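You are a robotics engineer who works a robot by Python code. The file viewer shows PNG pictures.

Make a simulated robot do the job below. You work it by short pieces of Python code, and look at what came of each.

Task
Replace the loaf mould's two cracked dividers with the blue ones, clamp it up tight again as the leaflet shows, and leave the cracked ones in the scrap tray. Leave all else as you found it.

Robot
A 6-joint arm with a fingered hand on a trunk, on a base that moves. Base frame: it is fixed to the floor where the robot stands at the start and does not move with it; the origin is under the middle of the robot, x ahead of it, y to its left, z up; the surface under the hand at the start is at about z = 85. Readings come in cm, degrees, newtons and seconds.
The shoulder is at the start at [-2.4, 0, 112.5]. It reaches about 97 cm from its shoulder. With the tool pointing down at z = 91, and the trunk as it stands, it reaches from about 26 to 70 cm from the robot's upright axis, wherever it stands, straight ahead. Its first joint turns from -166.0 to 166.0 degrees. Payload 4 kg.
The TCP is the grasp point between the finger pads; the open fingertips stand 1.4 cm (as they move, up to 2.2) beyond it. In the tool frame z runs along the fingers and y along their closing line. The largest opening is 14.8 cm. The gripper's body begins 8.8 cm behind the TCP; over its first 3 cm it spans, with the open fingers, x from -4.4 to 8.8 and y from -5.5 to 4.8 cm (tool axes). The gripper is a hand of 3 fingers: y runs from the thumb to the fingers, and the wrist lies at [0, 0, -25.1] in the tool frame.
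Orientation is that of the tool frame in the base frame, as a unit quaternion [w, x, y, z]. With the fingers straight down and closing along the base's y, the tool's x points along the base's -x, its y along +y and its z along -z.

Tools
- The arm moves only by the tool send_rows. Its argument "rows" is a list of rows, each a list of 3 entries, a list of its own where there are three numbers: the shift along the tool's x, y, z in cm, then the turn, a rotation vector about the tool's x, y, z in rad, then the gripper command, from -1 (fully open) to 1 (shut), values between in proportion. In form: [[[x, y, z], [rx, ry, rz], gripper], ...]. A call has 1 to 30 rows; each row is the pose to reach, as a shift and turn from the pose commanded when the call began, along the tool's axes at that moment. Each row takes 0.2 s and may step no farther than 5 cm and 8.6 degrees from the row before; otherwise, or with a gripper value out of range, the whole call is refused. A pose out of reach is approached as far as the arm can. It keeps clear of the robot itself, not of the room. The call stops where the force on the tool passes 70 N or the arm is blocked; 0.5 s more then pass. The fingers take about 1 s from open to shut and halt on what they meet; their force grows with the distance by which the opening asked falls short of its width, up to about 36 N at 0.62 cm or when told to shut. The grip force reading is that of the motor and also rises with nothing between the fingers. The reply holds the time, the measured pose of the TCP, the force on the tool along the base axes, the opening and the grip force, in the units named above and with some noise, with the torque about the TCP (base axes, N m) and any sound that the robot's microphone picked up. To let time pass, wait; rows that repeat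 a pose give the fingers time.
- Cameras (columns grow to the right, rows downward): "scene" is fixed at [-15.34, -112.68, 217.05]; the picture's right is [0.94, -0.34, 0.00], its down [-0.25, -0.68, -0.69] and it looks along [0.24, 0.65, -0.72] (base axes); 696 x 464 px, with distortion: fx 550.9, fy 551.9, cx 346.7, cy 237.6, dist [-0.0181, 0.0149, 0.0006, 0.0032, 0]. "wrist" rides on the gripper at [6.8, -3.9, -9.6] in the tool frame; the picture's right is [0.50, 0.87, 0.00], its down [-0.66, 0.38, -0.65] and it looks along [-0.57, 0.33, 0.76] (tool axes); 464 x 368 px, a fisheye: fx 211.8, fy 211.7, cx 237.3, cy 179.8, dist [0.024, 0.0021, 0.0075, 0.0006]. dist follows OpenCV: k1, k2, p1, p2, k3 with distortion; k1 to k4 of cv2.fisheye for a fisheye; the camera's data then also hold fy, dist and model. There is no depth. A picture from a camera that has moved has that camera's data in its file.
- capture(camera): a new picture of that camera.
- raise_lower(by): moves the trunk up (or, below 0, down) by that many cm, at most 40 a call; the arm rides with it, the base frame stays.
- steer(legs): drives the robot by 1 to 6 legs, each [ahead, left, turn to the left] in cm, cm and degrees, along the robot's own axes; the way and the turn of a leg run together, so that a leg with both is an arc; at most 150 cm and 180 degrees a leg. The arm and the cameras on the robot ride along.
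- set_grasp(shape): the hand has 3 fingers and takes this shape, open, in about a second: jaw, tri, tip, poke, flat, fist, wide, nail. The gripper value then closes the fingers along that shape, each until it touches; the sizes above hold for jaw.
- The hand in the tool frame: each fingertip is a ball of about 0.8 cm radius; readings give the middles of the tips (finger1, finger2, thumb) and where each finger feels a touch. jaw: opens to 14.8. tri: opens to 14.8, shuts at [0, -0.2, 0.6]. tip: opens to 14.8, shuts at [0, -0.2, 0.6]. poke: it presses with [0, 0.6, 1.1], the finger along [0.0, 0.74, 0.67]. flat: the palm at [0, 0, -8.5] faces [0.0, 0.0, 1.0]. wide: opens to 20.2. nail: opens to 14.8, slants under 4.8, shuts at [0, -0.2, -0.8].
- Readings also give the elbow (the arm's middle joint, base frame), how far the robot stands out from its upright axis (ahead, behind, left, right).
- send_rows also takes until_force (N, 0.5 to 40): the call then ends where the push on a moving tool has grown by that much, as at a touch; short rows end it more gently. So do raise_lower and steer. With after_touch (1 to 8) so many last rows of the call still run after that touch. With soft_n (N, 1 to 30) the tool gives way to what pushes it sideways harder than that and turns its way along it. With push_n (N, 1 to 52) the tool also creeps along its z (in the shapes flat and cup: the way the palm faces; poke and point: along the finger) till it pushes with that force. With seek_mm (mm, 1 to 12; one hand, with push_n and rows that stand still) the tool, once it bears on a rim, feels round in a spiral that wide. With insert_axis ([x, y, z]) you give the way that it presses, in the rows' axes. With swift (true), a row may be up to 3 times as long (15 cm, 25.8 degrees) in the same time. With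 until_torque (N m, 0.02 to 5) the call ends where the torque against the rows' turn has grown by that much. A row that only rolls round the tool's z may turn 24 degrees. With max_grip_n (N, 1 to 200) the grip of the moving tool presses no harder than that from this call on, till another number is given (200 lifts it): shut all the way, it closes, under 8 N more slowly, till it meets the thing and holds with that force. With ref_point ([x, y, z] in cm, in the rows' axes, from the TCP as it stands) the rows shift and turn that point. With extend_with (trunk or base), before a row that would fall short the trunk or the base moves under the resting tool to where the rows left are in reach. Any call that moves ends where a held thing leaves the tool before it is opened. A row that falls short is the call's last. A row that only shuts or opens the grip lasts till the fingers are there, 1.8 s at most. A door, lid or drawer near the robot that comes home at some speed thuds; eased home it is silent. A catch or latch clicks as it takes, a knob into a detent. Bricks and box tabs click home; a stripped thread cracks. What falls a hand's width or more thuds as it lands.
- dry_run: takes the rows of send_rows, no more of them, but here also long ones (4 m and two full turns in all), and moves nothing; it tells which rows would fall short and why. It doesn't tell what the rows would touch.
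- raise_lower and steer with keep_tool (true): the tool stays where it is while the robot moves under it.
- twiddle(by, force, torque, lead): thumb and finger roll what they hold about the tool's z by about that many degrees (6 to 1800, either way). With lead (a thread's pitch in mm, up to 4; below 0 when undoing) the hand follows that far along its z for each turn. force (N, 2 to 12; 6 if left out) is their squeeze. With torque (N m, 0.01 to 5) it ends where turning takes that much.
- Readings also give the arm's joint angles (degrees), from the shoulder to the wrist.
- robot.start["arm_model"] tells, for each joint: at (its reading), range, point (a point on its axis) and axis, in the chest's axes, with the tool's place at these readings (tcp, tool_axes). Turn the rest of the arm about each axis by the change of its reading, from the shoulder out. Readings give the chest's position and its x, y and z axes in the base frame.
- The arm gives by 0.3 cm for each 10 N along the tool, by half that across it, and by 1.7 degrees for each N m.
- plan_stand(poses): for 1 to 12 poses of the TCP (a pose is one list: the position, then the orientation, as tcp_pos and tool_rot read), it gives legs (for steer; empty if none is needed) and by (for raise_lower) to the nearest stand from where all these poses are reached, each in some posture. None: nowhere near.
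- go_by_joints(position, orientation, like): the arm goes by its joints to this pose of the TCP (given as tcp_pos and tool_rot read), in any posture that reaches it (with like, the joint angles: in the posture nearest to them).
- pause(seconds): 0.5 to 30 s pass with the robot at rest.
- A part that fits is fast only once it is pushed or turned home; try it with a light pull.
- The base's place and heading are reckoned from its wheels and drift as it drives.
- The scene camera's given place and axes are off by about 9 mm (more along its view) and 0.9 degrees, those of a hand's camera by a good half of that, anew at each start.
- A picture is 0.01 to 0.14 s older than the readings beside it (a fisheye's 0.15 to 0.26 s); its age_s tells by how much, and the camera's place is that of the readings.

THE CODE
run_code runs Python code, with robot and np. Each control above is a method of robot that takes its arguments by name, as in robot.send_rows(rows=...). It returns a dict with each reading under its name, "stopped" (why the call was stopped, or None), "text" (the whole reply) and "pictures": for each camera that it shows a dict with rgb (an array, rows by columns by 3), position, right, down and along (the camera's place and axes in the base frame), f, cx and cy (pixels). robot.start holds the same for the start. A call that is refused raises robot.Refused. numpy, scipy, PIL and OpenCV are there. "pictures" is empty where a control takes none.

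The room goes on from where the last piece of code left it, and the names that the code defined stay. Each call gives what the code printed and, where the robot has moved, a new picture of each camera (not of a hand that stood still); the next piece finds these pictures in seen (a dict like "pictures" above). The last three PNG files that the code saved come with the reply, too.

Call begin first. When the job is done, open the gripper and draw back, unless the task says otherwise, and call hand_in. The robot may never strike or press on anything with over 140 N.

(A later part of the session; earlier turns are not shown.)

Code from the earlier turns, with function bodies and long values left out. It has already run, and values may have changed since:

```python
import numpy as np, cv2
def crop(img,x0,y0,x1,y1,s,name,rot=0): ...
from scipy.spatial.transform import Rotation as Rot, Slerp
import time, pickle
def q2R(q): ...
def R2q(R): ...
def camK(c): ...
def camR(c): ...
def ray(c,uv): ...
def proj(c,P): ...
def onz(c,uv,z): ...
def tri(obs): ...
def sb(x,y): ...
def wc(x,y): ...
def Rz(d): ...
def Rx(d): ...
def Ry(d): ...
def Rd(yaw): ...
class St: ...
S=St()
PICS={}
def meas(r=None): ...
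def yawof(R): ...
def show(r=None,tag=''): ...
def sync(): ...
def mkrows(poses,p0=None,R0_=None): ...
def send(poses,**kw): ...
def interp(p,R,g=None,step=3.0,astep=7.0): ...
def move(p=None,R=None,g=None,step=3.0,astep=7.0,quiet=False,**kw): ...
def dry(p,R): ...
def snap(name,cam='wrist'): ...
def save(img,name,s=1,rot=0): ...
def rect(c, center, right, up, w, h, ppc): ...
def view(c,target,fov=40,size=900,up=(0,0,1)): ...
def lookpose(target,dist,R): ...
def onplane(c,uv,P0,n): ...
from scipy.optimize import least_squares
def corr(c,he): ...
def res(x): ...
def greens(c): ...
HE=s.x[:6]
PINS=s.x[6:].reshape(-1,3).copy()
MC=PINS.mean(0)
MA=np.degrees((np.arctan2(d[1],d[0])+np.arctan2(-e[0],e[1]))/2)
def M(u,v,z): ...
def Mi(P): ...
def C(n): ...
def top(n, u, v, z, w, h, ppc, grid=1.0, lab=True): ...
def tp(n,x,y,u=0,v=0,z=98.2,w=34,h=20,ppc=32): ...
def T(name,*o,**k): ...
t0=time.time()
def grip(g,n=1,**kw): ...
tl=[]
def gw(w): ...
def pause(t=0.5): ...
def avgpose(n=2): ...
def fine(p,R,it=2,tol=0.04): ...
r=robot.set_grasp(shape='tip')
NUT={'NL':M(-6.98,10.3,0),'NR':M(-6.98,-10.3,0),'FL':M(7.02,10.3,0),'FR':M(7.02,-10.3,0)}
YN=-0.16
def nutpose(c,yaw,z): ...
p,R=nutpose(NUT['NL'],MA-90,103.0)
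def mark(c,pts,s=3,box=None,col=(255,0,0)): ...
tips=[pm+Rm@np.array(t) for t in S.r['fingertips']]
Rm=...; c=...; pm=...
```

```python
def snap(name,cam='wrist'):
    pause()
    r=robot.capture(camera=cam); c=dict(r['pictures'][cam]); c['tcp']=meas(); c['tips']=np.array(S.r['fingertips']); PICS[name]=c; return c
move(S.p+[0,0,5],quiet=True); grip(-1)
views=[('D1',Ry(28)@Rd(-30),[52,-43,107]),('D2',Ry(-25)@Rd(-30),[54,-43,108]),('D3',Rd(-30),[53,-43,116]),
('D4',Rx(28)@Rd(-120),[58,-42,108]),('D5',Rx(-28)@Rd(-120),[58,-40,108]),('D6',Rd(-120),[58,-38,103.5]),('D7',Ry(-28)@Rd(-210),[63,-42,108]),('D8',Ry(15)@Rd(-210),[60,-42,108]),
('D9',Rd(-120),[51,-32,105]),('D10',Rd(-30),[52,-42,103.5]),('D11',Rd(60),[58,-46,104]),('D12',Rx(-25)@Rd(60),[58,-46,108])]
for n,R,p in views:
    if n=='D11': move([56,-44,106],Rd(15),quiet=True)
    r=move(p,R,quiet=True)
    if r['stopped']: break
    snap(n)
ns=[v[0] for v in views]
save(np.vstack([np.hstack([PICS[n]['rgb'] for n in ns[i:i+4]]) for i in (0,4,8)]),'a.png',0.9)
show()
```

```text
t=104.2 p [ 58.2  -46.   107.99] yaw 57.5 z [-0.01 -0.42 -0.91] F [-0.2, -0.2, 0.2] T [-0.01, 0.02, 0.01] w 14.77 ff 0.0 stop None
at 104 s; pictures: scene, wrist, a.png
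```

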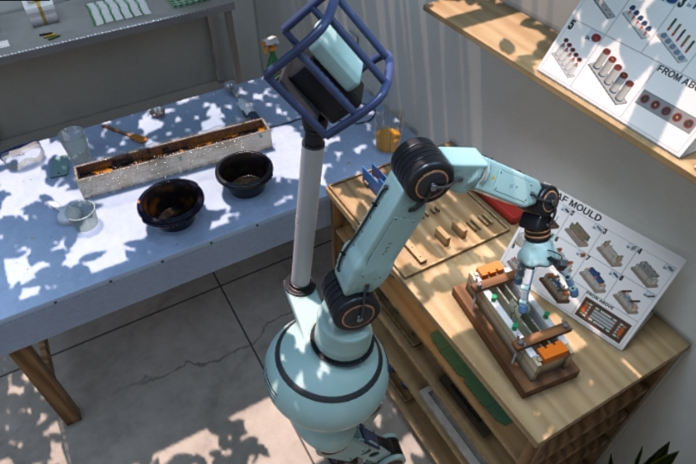

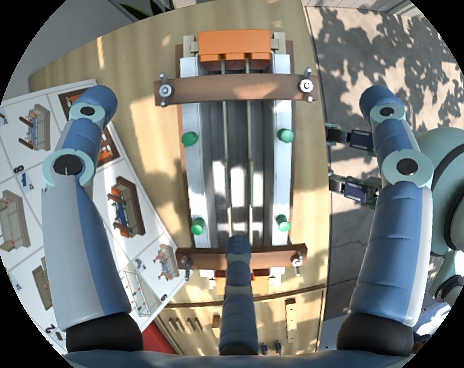

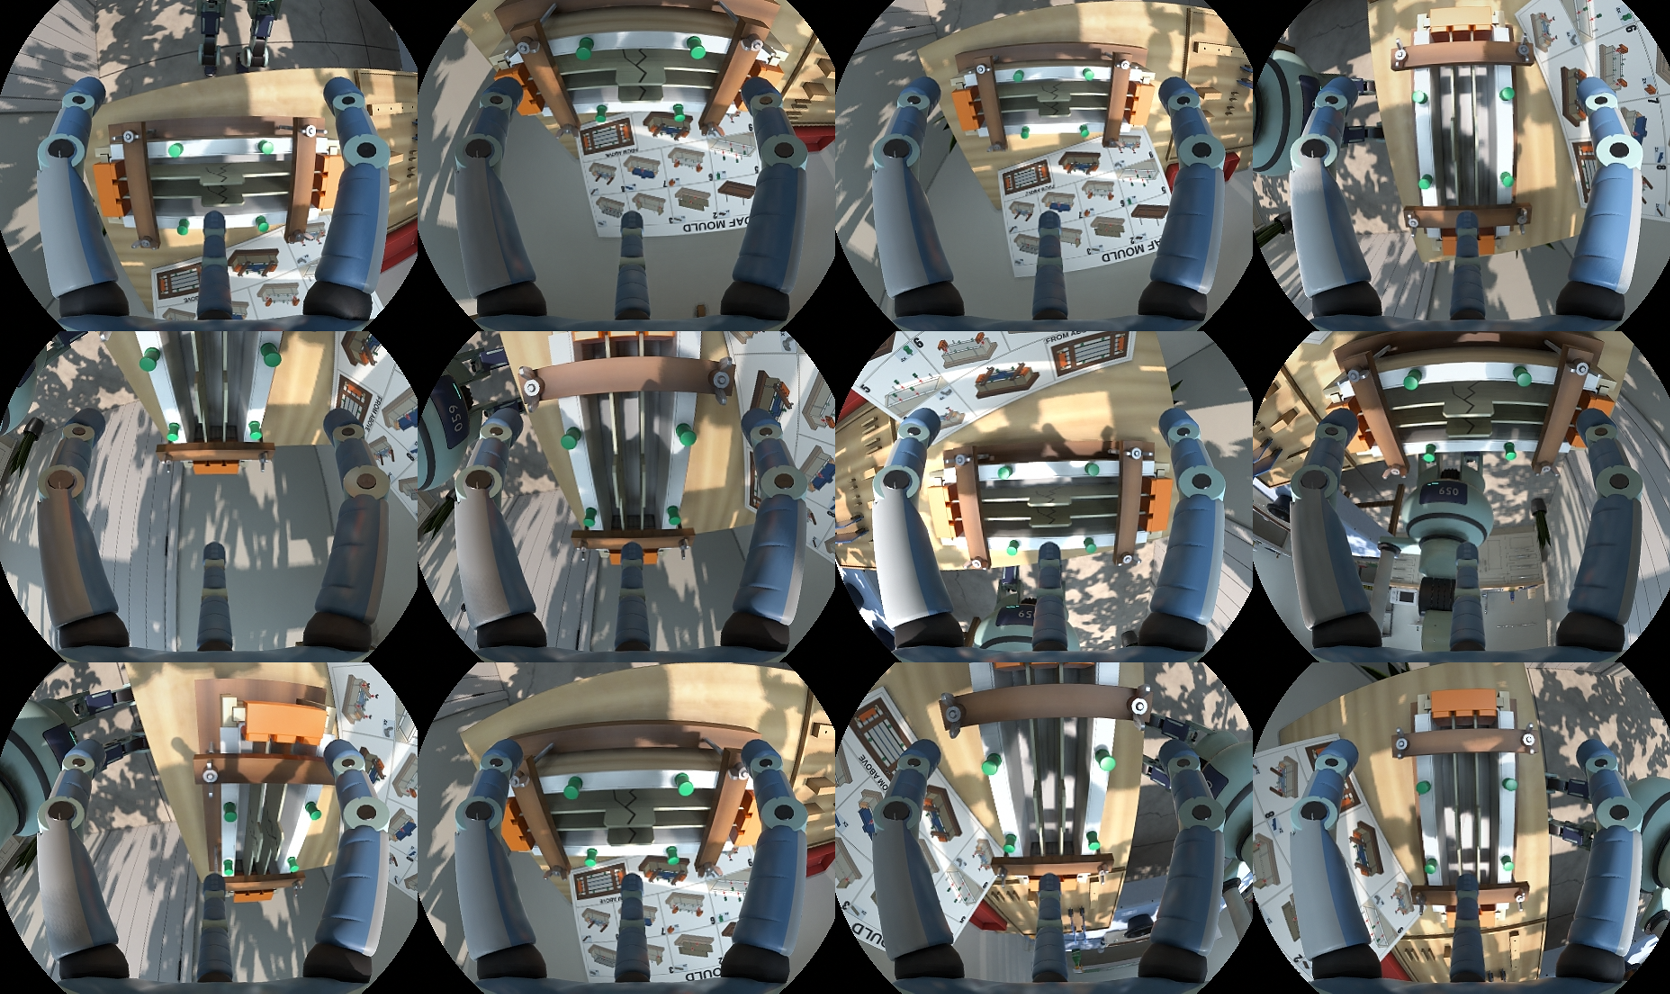

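```python
ALL=['M1','M2','C1','C2','C3','C4','C5','N1']+ns
OBS=[]
for n in ALL:
    c=C(n); G=greens(c); uv=proj(c,PINS)
    for j in range(4):
        d=[np.hypot(g[0]-uv[j,0],g[1]-uv[j,1]) for g in G]; i=int(np.argmin(d))
        if d[i]<8: OBS.append((n,j,np.array(G[i][:2])))
def corr(c,he):
    R=camR(c); c2=dict(c); R2=R@Rot.from_rotvec(he[:3]).as_matrix()
    c2['position']=c['position']+R@he[3:6]; c2['right'],c2['down'],c2['along']=R2.T
    if len(he)>6:
        c2['f']=c['f']*(1+he[6]); c2['fy']=c['fy']*(1+he[6]); c2['cx']=c['cx']+he[7]; c2['cy']=c['cy']+he[8]
    return c2
for k in (6,9):
    def res(x):
        he=x[:k]; P=x[k:].reshape(-1,3)
        o=[proj(corr(PICS[n],he),P[j])-uv for n,j,uv in OBS]
        return np.r_[np.concatenate(o),he[:3]/0.01*0.5,he[3:6]/0.4*0.5,(he[6:]/np.array([0.01,2,2])*0.5 if k>6 else [])]
    s=least_squares(res,np.r_[np.zeros(k),PINS.ravel()],loss='soft_l1',f_scale=0.5)
    he=s.x[:k]; print(np.degrees(he[:3]),he[3:]*1, he[6:7]*100); print(s.x[k:].reshape(-1,3)); e=s.fun[:2*len(OBS)].reshape(-1,2); print(len(OBS),np.sqrt((e**2).mean()))
    print(np.sqrt(np.diag(np.linalg.inv(s.jac.T@s.jac)))[3:12]*0.5)
    if k==6:
        s6=s
        for n in ALL: print(n,e[[i for i,o in enumerate(OBS) if o[0]==n]].round(1).tolist())
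```

```text
[-0.33  0.14 -0.03] [-0.05 -0.04  0.84] []
[[ 52.8  -37.28  97.55]
 [ 62.67 -36.93  97.56]
 [ 53.14 -47.34  97.51]
 [ 63.01 -47.    97.51]]
80 0.69893443117456
[0.05 0.06 0.04 0.02 0.02 0.05 0.02 0.02 0.05]
M1 [[0.4, -1.1], [0.4, -0.3], [-0.2, -0.9], [0.0, 0.1]]
M2 [[0.3, 2.4], [0.0, 2.6], [1.1, 2.4], [0.9, 2.2]]
C1 [[0.5, -0.6], [1.0, -0.0], [0.9, -1.0], [0.8, 0.3]]
C2 [[-0.2, 0.0], [0.1, 0.7], [-0.3, 0.2], [0.1, 0.3]]
C3 [[-0.4, -0.3], [-1.7, -0.8], [-0.7, -0.4], [-0.9, -0.8]]
C4 [[-0.0, 0.8], [-0.2, -0.5], [0.2, 1.2], [0.3, 0.5]]
C5 [[0.0, 0.1], [-0.1, 0.2], [0.3, 0.2], [-0.1, 0.3]]
N1 [[1.1, 0.1], [-0.0, -0.4], [-0.1, -0.4], [-0.8, -0.6]]
D1 [[-0.6, -0.5], [-0.5, 0.1], [-0.0, -0.4], [-0.4, -0.1]]
D2 [[-0.3, 0.5], [-0.1, 0.8], [-0.0, 0.5], [0.0, 0.9]]
D3 [[-0.0, 0.1], [0.3, 0.9], [-0.1, 0.3], [0.0, 1.3]]
D4 [[-0.0, 0.2], [-0.9, 0.7], [0.1, -0.1], [-0.6, 0.2]]
D5 [[-0.6, 0.5], [-0.9, -0.0], [-0.4, -0.1], [-0.9, -0.5]]
D6 [[0.9, -0.3], [-0.1, 0.5], [-0.3, 0.3], [-0.3, 0.5]]
D7 [[0.2, -0.1], [0.6, 0.2], [-0.4, -0.1], [-0.6, -0.1]]
D8 [[0.7, -0.5], [0.3, -1.1], [0.4, -0.3], [0.4, -0.9]]
D9 [[-0.2, -0.7], [0.4, -0.3], [-0.2, 0.2], [0.0, -0.7]]
D10 [[0.7, 0.9], [1.0, 0.8], [2.0, 0.7], [1.6, 0.4]]
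D11 [[0.2, -0.4], [0.4, -0.5], [-0.2, -1.1], [0.8, -1.0]]
D12 [[-0.9, -0.4], [-0.8, -0.5], [-1.0, -0.5], [-0.7, -0.4]]
[-0.19  0.31 -0.02] [-0.04 -0.05  0.81  0.    0.74 -0.6 ] [0.17]
[[ 52.8  -37.28  97.54]
 [ 62.67 -36.93  97.56]
 [ 53.14 -47.35  97.51]
 [ 63.01 -47.    97.5 ]]
80 0.6972024170485703
[0.06 0.07 0.12 0.01 1.47 1.52 0.02 0.02 0.05]
at 104 s; pictures: none, as the robot has not moved
```

```python
OBS=[o for o in OBS if o[0] not in('M1','M2')]
k=6
def res(x):
    he=x[:k]; P=x[k:].reshape(-1,3)
    o=[proj(corr(PICS[n],he),P[j])-uv for n,j,uv in OBS]
    return np.r_[np.concatenate(o),he[:3]/0.01*0.5,he[3:6]/0.4*0.5]
s=least_squares(res,np.r_[np.zeros(k),PINS.ravel()],loss='soft_l1',f_scale=0.7)
HE_old,MC_old,MA_old=HE.copy(),MC.copy(),MA
HE=s.x[:6].copy(); PINS=s.x[6:].reshape(-1,3).copy(); print(np.degrees(HE[:3]),HE[3:],PINS,np.sqrt((s.fun**2).mean()))
MC=PINS.mean(0); MC[2]=0
d=(PINS[1]-PINS[0]+PINS[3]-PINS[2]); e=(PINS[0]-PINS[2]+PINS[1]-PINS[3])
MA=np.degrees((np.arctan2(d[1],d[0])+np.arctan2(-e[0],e[1]))/2); print(MC,MA)
def tp_old(n,x,y,u=0,v=0,z=98.2,w=34,h=20,ppc=32):
    P=MC_old+Rz(MA_old)@np.array([u-(y-h*ppc/2)/ppc,v-(x-w*ppc/2)/ppc,z]); return (C(n),proj(corr(PICS[n],HE_old),P))
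def To(name,*o):
    P,e=tri([tp_old(*a) for a in o if a[0]!='M2']); print(name,Mi(P),e); return P
To('NL',('C1',189,539),('C3',211,565),('C5',188,587))
To('NR',('C1',895,539),('C3',925,566),('C5',895,587))
To('FR',('C1',897,65),('C3',922,78),('C5',893,108))
To('NL wing out',('C1',116,537),('C3',158,583),('C5',113,628))
To('NL wing in',('C3',261,583),('C5',218,628))
To('tabN R',('C1',627,342),('C3',643,370),('C5',622,396))
To('tabF R',('C1',624,252),('C3',641,279),('C5',622,304))
To('divN top',('C1',630,378),('C3',610,352),('C5',625,334))
To('slotRF',('C1',990,273),('C3',996,277),('C5',991,278))
To('slotLF',('C1',97,273),('C5',100,279))
To('comb',('C3',1082,438),('C5',1077,439))
c=C('N1'); pm,Rm=c['tcp']
save(mark(c,[M(-6.9,10.15,98.7),M(-6.9,11.55,99.7),M(-6.9,8.75,99.7),M(-8.4,8.9,97.65),M(-8.4,11.4,97.65)]+tips,5,(130,60,350,260)),'a.png',1,2)
tl=[]
for (u,v) in ((-6.9,10.15),(-6.9,-10.15),(6.9,10.15),(6.9,-10.15)):
    tl.append(np.hstack([top(n,u,v,98.7,4,4,50,grid=1) for n in ('D1','D4','D7','D12','D6','D11')]))
save(np.vstack(tl),'b.png')
```

```text
[-0.47  0.11 -0.1 ] [-0.04 -0.12  0.85] [[ 52.79 -37.27  97.51]
 [ 62.67 -36.92  97.52]
 [ 53.14 -47.35  97.49]
 [ 63.03 -46.99  97.48]] 0.579457878792044
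[ 57.91 -42.13   0.  ] 2.0382304592099083
NL [-6.8  10.07 98.63] [[0.6, -0.0], [0.3, 0.0], [0.3, -0.1]]
NR [ -6.8  -10.15  98.71] [[-0.2, 0.4], [0.1, -0.8], [0.4, 0.6]]
FR [  6.93 -10.23  98.58] [[0.7, 0.8], [-1.3, -0.6], [1.4, -0.4]]
NL wing out [-6.81 11.42 99.56] [[0.5, 0.3], [-0.3, 0.1], [0.3, -0.3]]
NL wing in [-6.78  8.62 99.6 ] [[-0.2, 0.2], [-0.1, -0.1]]
tabN R [-1.25 -2.37 98.68] [[1.4, -0.6], [0.1, 0.9], [0.4, -0.3]]
tabF R [ 1.35 -2.34 98.64] [[0.8, -0.5], [0.1, 0.9], [0.0, -0.4]]
divN top [-1.24 -2.73 96.2 ] [[1.3, 0.4], [-0.4, -0.5], [1.5, 0.1]]
slotRF [  1.37 -13.67  97.59] [[0.1, -0.1], [0.3, -0.3], [0.4, 0.5]]
slotLF [ 1.4  13.53 97.57] [[0.1, 0.1], [0.1, -0.1]]
comb [ -3.55 -16.28  97.57] [[0.2, -0.4], [0.3, 0.5]]
at 104 s; pictures: a.png, b.png
```

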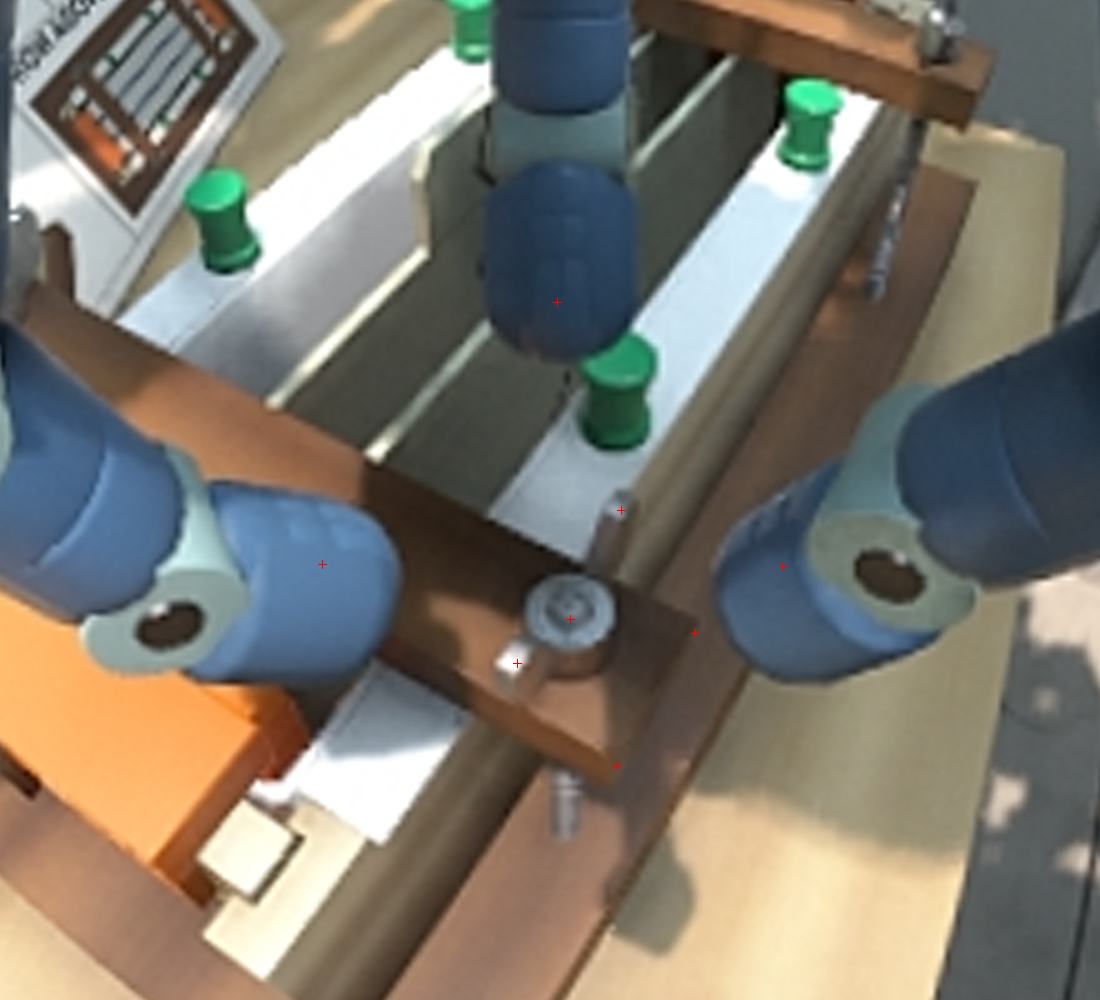

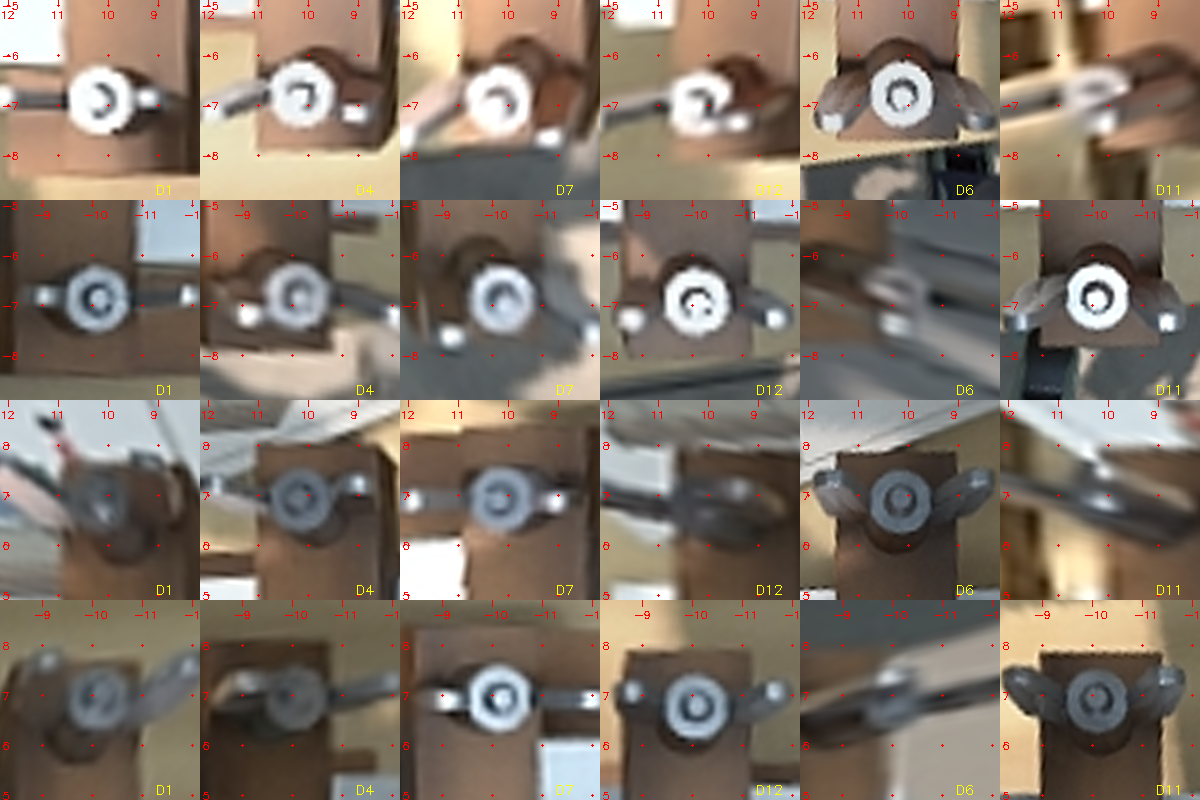

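```python
NUV={'NL':(-6.87,10.12),'NR':(-6.87,-10.08),'FL':(6.92,10.15),'FR':(6.88,-10.08)}
NUT={k:M(u,v,0) for k,(u,v) in NUV.items()}
move([57,-40,107],Rd(0),quiet=True)
move(M(0,10.1,104),Rd(MA-90),g=gw(0.5))
def down(dz,f=3,step=0.25,g=None,**kw):
    n=int(np.ceil(abs(dz)/step)); g=S.g if g is None else g
    P=[(S.p-np.array([0,0,dz*i/n]),S.R,g) for i in range(1,n+1)]
    for i in range(0,n,30):
        r=send(P[i:i+30],until_force=f,**kw)
        if r['stopped']: break
    return r
move(M(0,10.1,100.0),quiet=True); fine(M(0,10.1,100.0),Rd(MA-90))
r=down(1.6,3,0.08); print(r['text']); pause(); print(S.r['text'])
move(S.p+[0,0,4])
```

```text
t=109.6 p [ 57.59 -31.89 103.96] yaw -88.2 z [-0.  0. -1.] F [0.0, -0.2, 0.7] T [-0.01, -0.02, 0.02] w 0.72 ff 0.1 stop None
clock: 114.5
tcp_pos: [57.51, -31.99, 99.54]
tool_rot: [0.002, 0.695, 0.719, -0.002]
contact_force: [0.2, 0.2, 0.2]
torque: [0.01, 0.0, 0.0]
grip_width: 0.6
finger_force: 0.0
shape: tip
fingertips: [[0.91, 0.52, 0.55], [-1.02, 0.52, 0.6], [-0.07, -1.1, 0.6]]
touch: [-, -, [0.12, -1.23, 1.51]]
joint angles: [-3.3, 14.4, 0.0, 111.9, -1.0, 46.1, 2.4]
elbow: [30.1, -33.71, 145.92]
joints allow a turn about the tool's z of: [170.0, -170.0]
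trunk travel left (down, up): [-27.5, 4.2]
robot x, y, heading: [14.99, -34.76, 0.3]
stands out: [47.5, 27.8, 35.7, 26.0]
chest position: [9.53, -34.69, 112.94]
chest axes: [[0.9912, 0.0044, -0.1322], [-0.0045, 1.0, 0.0], [0.1322, 0.0006, 0.9912]]
stopped in row 7: the force on the tool changed by as much as was asked; the commanded pose now lies on the row's line, as far along as the tool got
clock: 115.0
tcp_pos: [57.51, -31.99, 99.55]
tool_rot: [0.002, 0.695, 0.719, -0.002]
contact_force: [0.1, 0.7, 0.9]
mean force: [0.01, 0.05, 0.58]
torque: [0.03, 0.01, -0.04]
grip_width: 0.6
finger_force: 0.1
shape: tip
fingertips: [[0.91, 0.52, 0.55], [-1.02, 0.52, 0.6], [-0.07, -1.1, 0.6]]
touch: [-, -, [0.24, -1.19, 1.51]]
joint angles: [-3.3, 14.4, 0.0, 111.9, -1.1, 46.1, 2.4]
elbow: [30.1, -33.71, 145.92]
trunk travel left (down, up): [-27.5, 4.2]
robot x, y, heading: [14.99, -34.76, 0.3]
stands out: [47.5, 27.8, 35.7, 26.0]
chest position: [9.54, -34.69, 112.94]
chest axes: [[0.9912, 0.0044, -0.1322], [-0.0045, 1.0, 0.0], [0.1322, 0.0006, 0.9912]]
 t=115.8 p [ 57.46 -32.05 103.49] yaw -88.1 z [ 0.   -0.01 -1.  ] F [0.2, -0.3, 0.3] T [-0.02, -0.02, 0.01] w 0.54 ff 0.2 stop None
at 116 s; pictures: scene, wrist
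```

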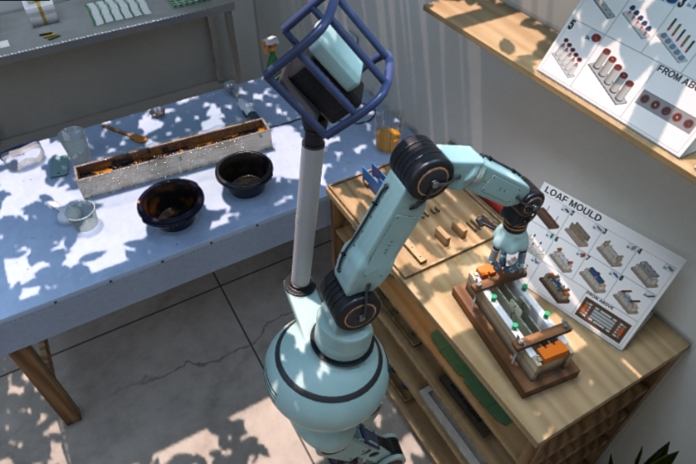

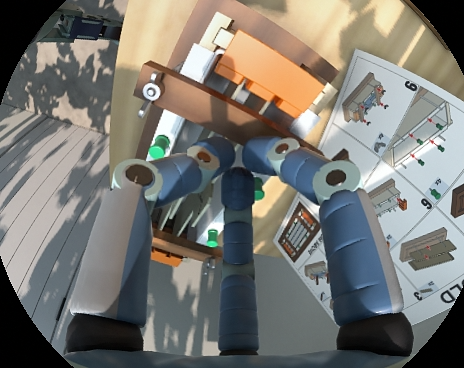

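```python
tl=[]
for (u,v) in ((-7.9,10.1),(-7.9,-10.1),(7.9,10.1),(7.9,-10.1)):
    tl.append(np.hstack([top(n,u,v,98.0,4,4,50,grid=1) for n in ('D1','D2','D4','D7','D8','D12','D9')]))
save(np.vstack(tl),'b.png')
```

```text
at 116 s; pictures: b.png
```

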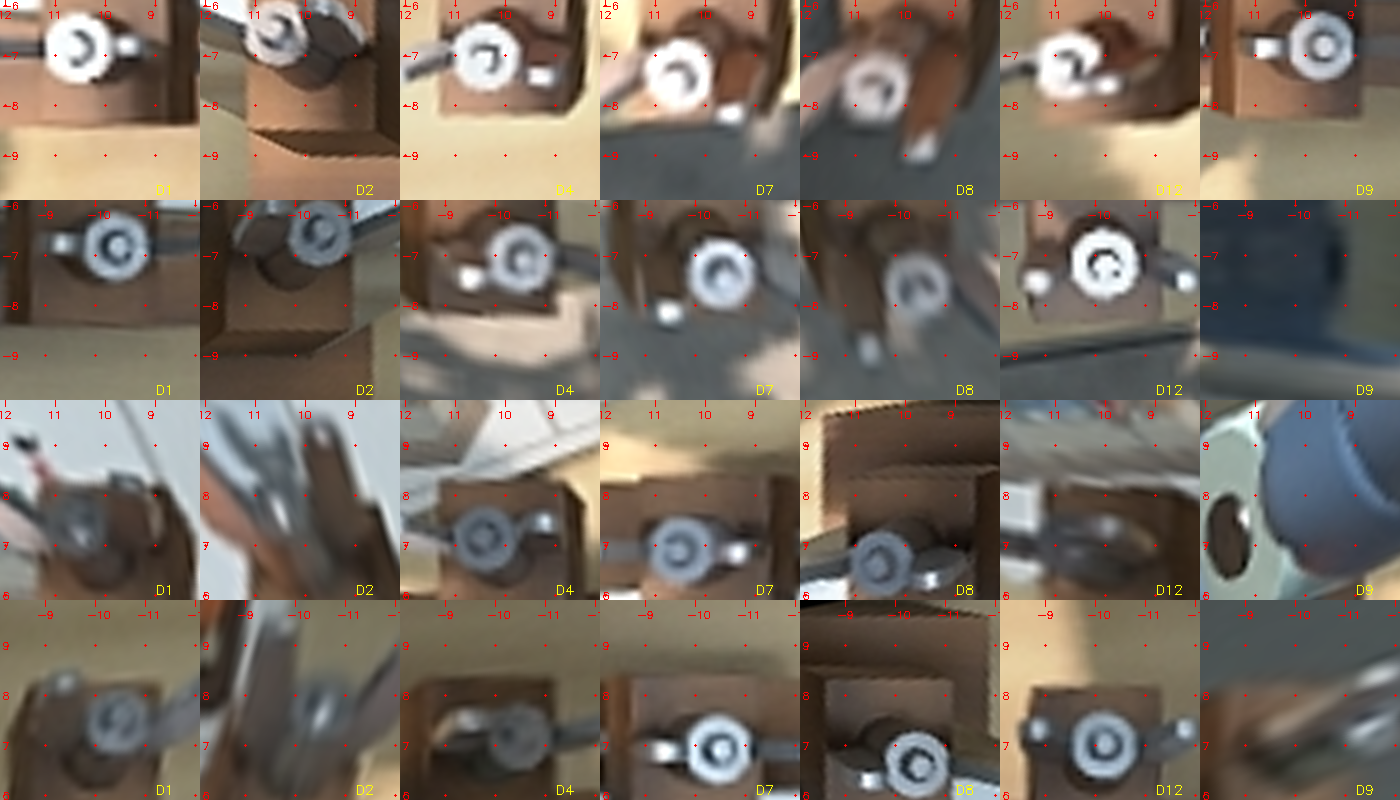

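```python
def rd(tag=''):
    r=S.r; p,R=meas()
    print(tag,'t=%.1f'%r['clock'],'uvz',Mi(p),'yaw %.1f'%(yawof(R)-MA),'F',r.get('mean force',r['contact_force']),'T',r['torque'],'w',r['grip_width'],'ff',r['finger_force'],'tips',np.array(r['fingertips']).round(2).tolist(),'touch',r.get('touch'),'stop',r['stopped'], [l for l in r['text'].split('\n') if 'sound' in l or 'hear' in l])
def closeup(n,name='a.png',pts=()):
    snap(n); save(mark(C(n),pts,5,(130,70,350,260)),name,1,2)
p,R=nutpose(NUT['NL'],MA-90,103)
move(p,R,g=gw(4.0),quiet=True)
p[2]=101.3; move(p,R,quiet=True); fine(p,R)
r=down(1.62,4,0.15); rd('down')
r=grip(1.0,max_grip_n=8); rd('grip'); pause(1); rd()
closeup('N2')
```

```text
down t=121.8 uvz [-6.69 10.27 99.69] yaw -90.3 F [-0.7, -0.1, -0.2] T [0.01, -0.03, -0.03] w 4.01 ff 0.0 tips [[2.51, 1.43, 0.61], [-2.41, 1.37, 0.52], [0.02, -2.82, 0.56]] touch None stop None []
grip t=123.3 uvz [-6.69 10.05 99.75] yaw -90.3 F [0.04, -0.32, 0.44] T [0.0, 0.0, -0.01] w 0.93 ff 4.5 tips [[1.41, 0.95, 0.59], [-0.94, 0.75, 0.69], [-0.01, -1.45, 0.73]] touch [None, [-0.85, 0.28, 1.09], [-0.1, -0.76, 0.81]] stop None []
 t=124.3 uvz [-6.62 10.08 99.61] yaw -90.3 F [0.8, -1.78, 0.15] T [0.02, 0.01, -0.04] w 0.93 ff 7.7 tips [[0.92, 0.7, 0.43], [-0.89, 0.71, 0.51], [0.0, -1.14, 0.63]] touch [[0.72, 0.27, 0.5], [-0.56, 0.23, 0.69], [0.0, -0.73, 0.67]] stop None []
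at 125 s; pictures: scene, wrist, a.png
```

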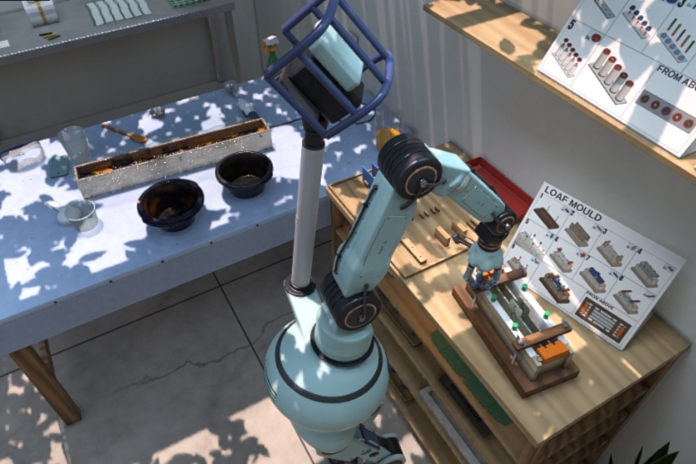

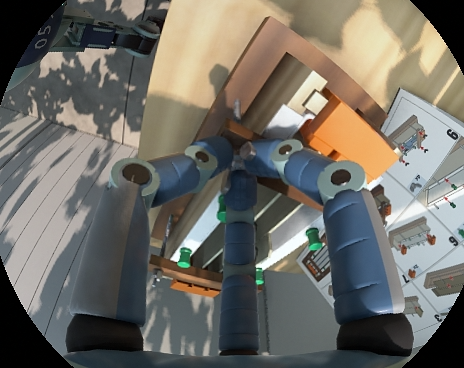

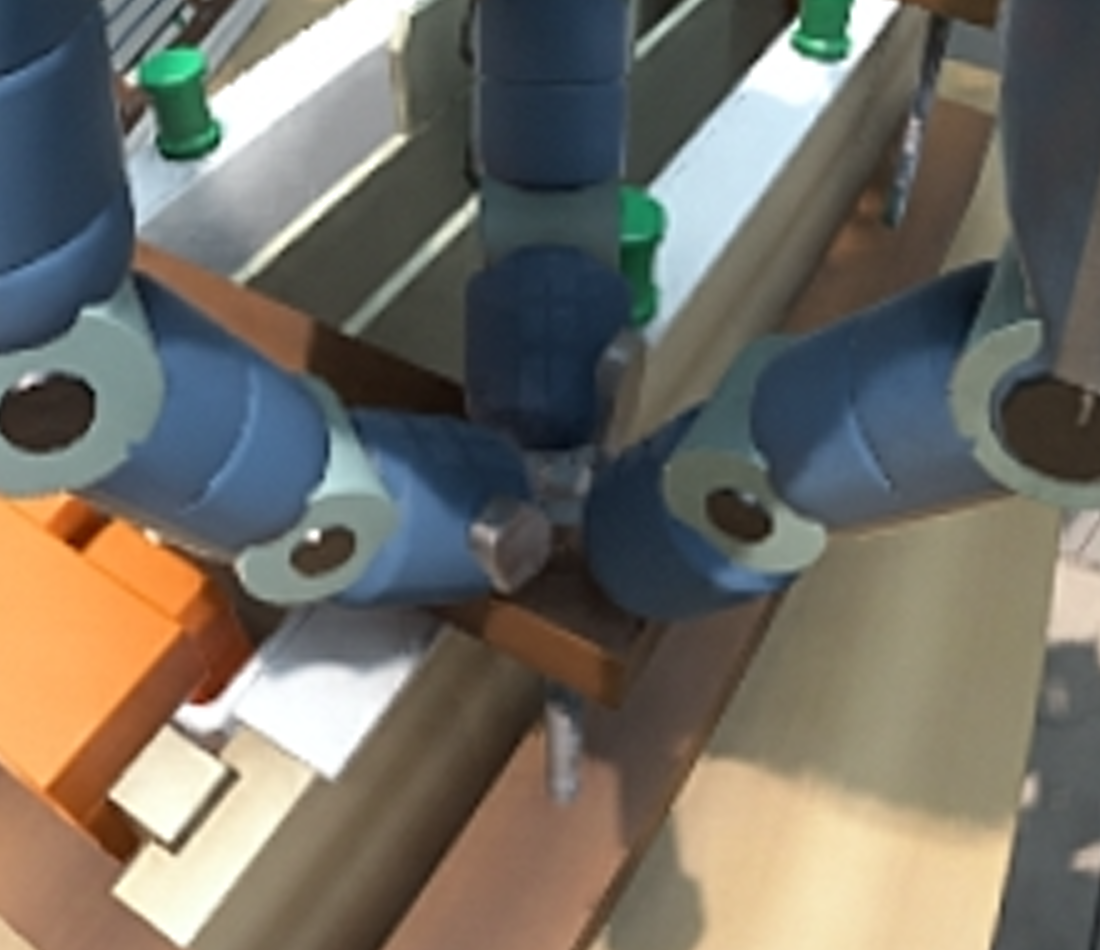

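```python
cams=[PICS[n] for n in ns]
mo=np.mean([c['tcp'][1].T@(c['position']-c['tcp'][0]) for c in cams],0)
mR=Rot.from_matrix(np.array([c['tcp'][1].T@camR(c) for c in cams])).mean().as_matrix()
print(mo,mR)
for c,(n,R,p) in zip(cams,views):
    print(n,c['tcp'][0]-p,np.degrees(Rot.from_matrix(c['tcp'][1]@R.T).as_rotvec()),c['tcp'][1].T@(c['position']-c['tcp'][0]))
def camfrom(c,p,R):
    c2=dict(c); c2['position']=np.array(p,float)+R@mo; c2['right'],c2['down'],c2['along']=(R@mR).T; return c2
O2=[o for o in OBS if o[0] in ns]
for mode in ('meas','cmd'):
    CC={n:(PICS[n] if mode=='meas' else camfrom(PICS[n],p,R)) for n,R,p in views}
    def res2(x):
        he=x[:6]; P=x[6:].reshape(-1,3)
        return np.r_[np.concatenate([proj(corr(CC[n],he),P[j])-uv for n,j,uv in O2]),he[:3]/0.01*0.5,he[3:6]/0.4*0.5]
    s2=least_squares(res2,np.r_[HE,PINS.ravel()]); print(mode,np.degrees(s2.x[:3]),s2.x[3:6],s2.x[6:].reshape(-1,3).mean(0),np.sqrt((s2.fun[:-6]**2).mean()))
print(S.r['text']); print(S.p,meas()[0])
```

```text
[ 6.82 -3.88 -9.6 ] [[ 0.5  -0.66 -0.57]
 [ 0.87  0.38  0.33]
 [ 0.   -0.65  0.76]]
D1 [-0.03 -0.19  0.02] [0.3  0.32 0.05] [ 6.75 -3.83 -9.62]
D2 [ 0.11 -0.1  -0.09] [0.14 0.21 0.14] [ 6.88 -4.01 -9.64]
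D3 [ 0.14 -0.14 -0.08] [ 0.42  0.24 -0.13] [ 6.89 -3.86 -9.6 ]
D4 [ 0.09  0.1  -0.06] [ 0.31  0.31 -0.02] [ 6.7  -3.7  -9.63]
D5 [ 0.04 -0.07 -0.07] [ 0.13  0.3  -0.23] [ 6.97 -3.78 -9.69]
D6 [-0.05  0.13 -0.1 ] [ 0.34  0.33 -0.1 ] [ 6.8  -3.75 -9.59]
D7 [ 0.12 -0.1  -0.07] [ 0.33  0.37 -0.25] [ 6.79 -3.91 -9.66]
D8 [ 0.06 -0.03 -0.06] [ 0.34  0.13 -0.22] [ 6.79 -3.92 -9.54]
D9 [ 0.07 -0.07  0.01] [ 0.2   0.11 -0.25] [ 6.78 -3.83 -9.57]
D10 [-0.02  0.08 -0.13] [ 0.01  0.47 -0.13] [ 6.78 -4.18 -9.64]
D11 [ 0.03  0.07 -0.02] [ 0.28  0.43 -0.25] [ 6.88 -4.02 -9.55]
D12 [ 0.2   0.   -0.01] [ 0.3   0.26 -0.1 ] [ 6.85 -3.77 -9.5 ]
meas [-0.55  0.13 -0.15] [-0.04 -0.13  0.87] [ 57.89 -42.13  97.55] 0.5661102021301723
cmd [-0.7   0.21  0.1 ] [-0.12 -0.13  0.89] [ 57.86 -42.13  97.8 ] 0.5712316873431359
clock: 124.8
tcp_pos: [50.95, -32.28, 99.62]
tool_rot: [0.002, 0.696, 0.718, -0.002]
contact_force: [2.2, -2.1, 0.2]
mean force: [1.2, -1.63, 0.26]
torque: [-0.03, -0.02, -0.02]
grip_width: 0.92
finger_force: 8.4
shape: tip
fingertips: [[0.92, 0.7, 0.43], [-0.89, 0.71, 0.51], [0.0, -1.14, 0.63]]
touch: [[0.85, 0.26, 0.56], [-0.56, 0.3, 0.71], [0.02, -0.77, 0.63]]
joint angles: [-3.7, 6.2, 0.0, 124.6, -1.3, 41.6, 3.0]
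elbow: [25.19, -34.14, 148.26]
trunk travel left (down, up): [-27.5, 4.2]
robot x, y, heading: [14.99, -34.76, 0.3]
stands out: [40.9, 27.8, 35.6, 26.0]
chest position: [9.41, -34.77, 112.91]
chest axes: [[0.9912, 0.0044, -0.1324], [-0.0045, 1.0, 0.0002], [0.1324, 0.0004, 0.9912]]
[ 50.84 -32.26  99.68] [ 50.95 -32.28  99.62]
at 125 s; pictures: none, as the robot has not moved
```

```python
def turnposes(dyaw,dz=0,astep=12,g=None,yn=None):
    yn=YN if yn is None else yn
    g=S.g if g is None else g
    ref=np.array([0,yn,0]); c=S.p+S.R@ref
    n=int(np.ceil(abs(dyaw)/astep)); out=[]
    for i in range(1,n+1):
        R=S.R@Rz(-dyaw*i/n)
        out.append((c+np.array([0,0,dz*i/n])-R@ref,R,g))
    return out
YN=-0.12
r=grip(1.0,max_grip_n=22); pause(); rd('grip')
for i in range(6):
    r=send(turnposes(5,0,2.5),until_torque=0.6); rd('turn')
    if r['stopped']: break
closeup('N3')
```

```text
grip t=126.0 uvz [-6.64 10.09 99.96] yaw -90.1 F [3.2, -2.31, 7.55] T [-0.05, -0.01, -0.03] w 0.87 ff 21.6 tips [[0.58, 0.52, 0.32], [-0.6, 0.48, 0.42], [0.02, -0.73, 0.27]] touch [[0.4, 0.3, 0.94], [-0.37, 0.38, 1.08], [0.02, -0.71, 1.04]] stop None []
turn t=126.7 uvz [-6.64 10.11 99.97] yaw -85.0 F [1.8, -1.5, 5.5] T [-0.03, 0.01, -0.06] w 0.86 ff 21.9 tips [[0.58, 0.52, 0.32], [-0.6, 0.48, 0.42], [0.02, -0.73, 0.27]] touch [[0.36, 0.31, 0.94], [-0.51, 0.33, 1.11], [0.06, -0.66, 1.13]] stop None []
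turn t=127.3 uvz [-6.64 10.11 99.97] yaw -80.3 F [2.7, -1.5, 8.9] T [-0.08, 0.01, -0.04] w 0.87 ff 22.0 tips [[0.58, 0.52, 0.32], [-0.6, 0.48, 0.42], [0.02, -0.73, 0.27]] touch [[0.38, 0.3, 1.04], [-0.48, 0.31, 1.07], [0.0, -0.68, 1.09]] stop None []
turn t=128.0 uvz [-6.64 10.12 99.97] yaw -75.4 F [2.2, -1.0, 7.9] T [-0.06, -0.01, -0.06] w 0.87 ff 21.6 tips [[0.58, 0.52, 0.32], [-0.6, 0.48, 0.42], [0.02, -0.73, 0.27]] touch [[0.44, 0.31, 1.01], [-0.53, 0.26, 1.07], [0.02, -0.64, 1.02]] stop None []
turn t=128.6 uvz [-6.66 10.14 99.97] yaw -70.3 F [1.5, -0.6, 8.1] T [-0.07, 0.03, -0.05] w 0.87 ff 22.1 tips [[0.58, 0.52, 0.32], [-0.6, 0.48, 0.42], [0.02, -0.73, 0.27]] touch [[0.4, 0.28, 0.96], [-0.49, 0.29, 1.08], [0.0, -0.63, 1.13]] stop None []
turn t=129.2 uvz [-6.67 10.1  99.96] yaw -65.2 F [2.9, -0.9, 7.6] T [-0.09, -0.02, -0.03] w 0.87 ff 22.0 tips [[0.58, 0.52, 0.32], [-0.6, 0.48, 0.42], [0.02, -0.73, 0.27]] touch [[0.43, 0.25, 1.06], [-0.49, 0.29, 1.02], [0.04, -0.74, 1.11]] stop None []
turn t=129.8 uvz [-6.67 10.12 99.96] yaw -60.3 F [2.2, -2.6, 7.5] T [-0.09, -0.04, -0.04] w 0.87 ff 21.9 tips [[0.58, 0.52, 0.32], [-0.6, 0.48, 0.42], [0.02, -0.73, 0.27]] touch [[0.45, 0.27, 0.96], [-0.42, 0.31, 1.17], [-0.02, -0.76, 1.12]] stop None []
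at 130 s; pictures: scene, wrist, a.png
```

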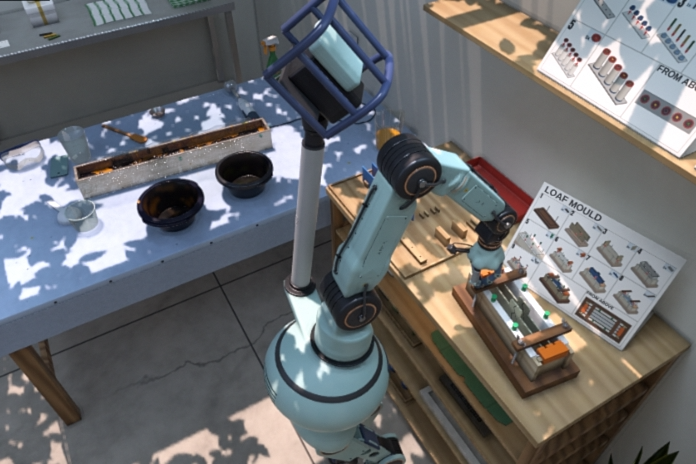

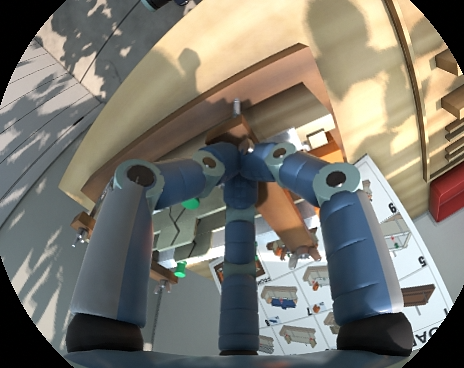

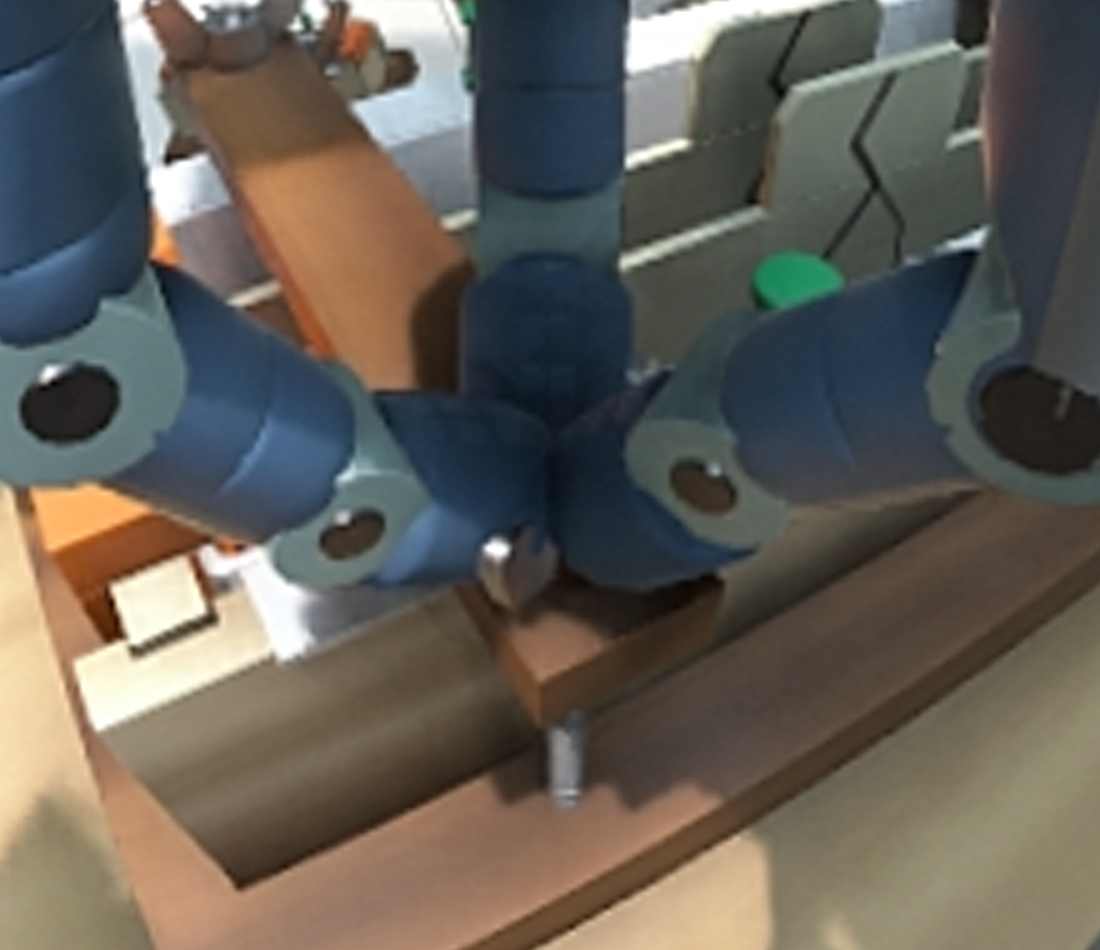

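```python
r=grip(gw(4.0),max_grip_n=8); rd('open')
closeup('N4')
save(np.hstack([top(n,-6.87,10.1,99.6,5,5,80,grid=1) for n in ('N1','N4')]),'b.png')
```

```text
open t=132.0 uvz [-6.68 10.12 99.97] yaw -60.2 F [0.37, 0.13, -0.17] T [-0.03, -0.03, -0.01] w 4.13 ff 0.0 tips [[2.35, 1.58, 0.62], [-2.52, 1.33, 0.61], [0.07, -2.91, 0.59]] touch None stop None []
at 132 s; pictures: scene, wrist, a.png, b.png
```

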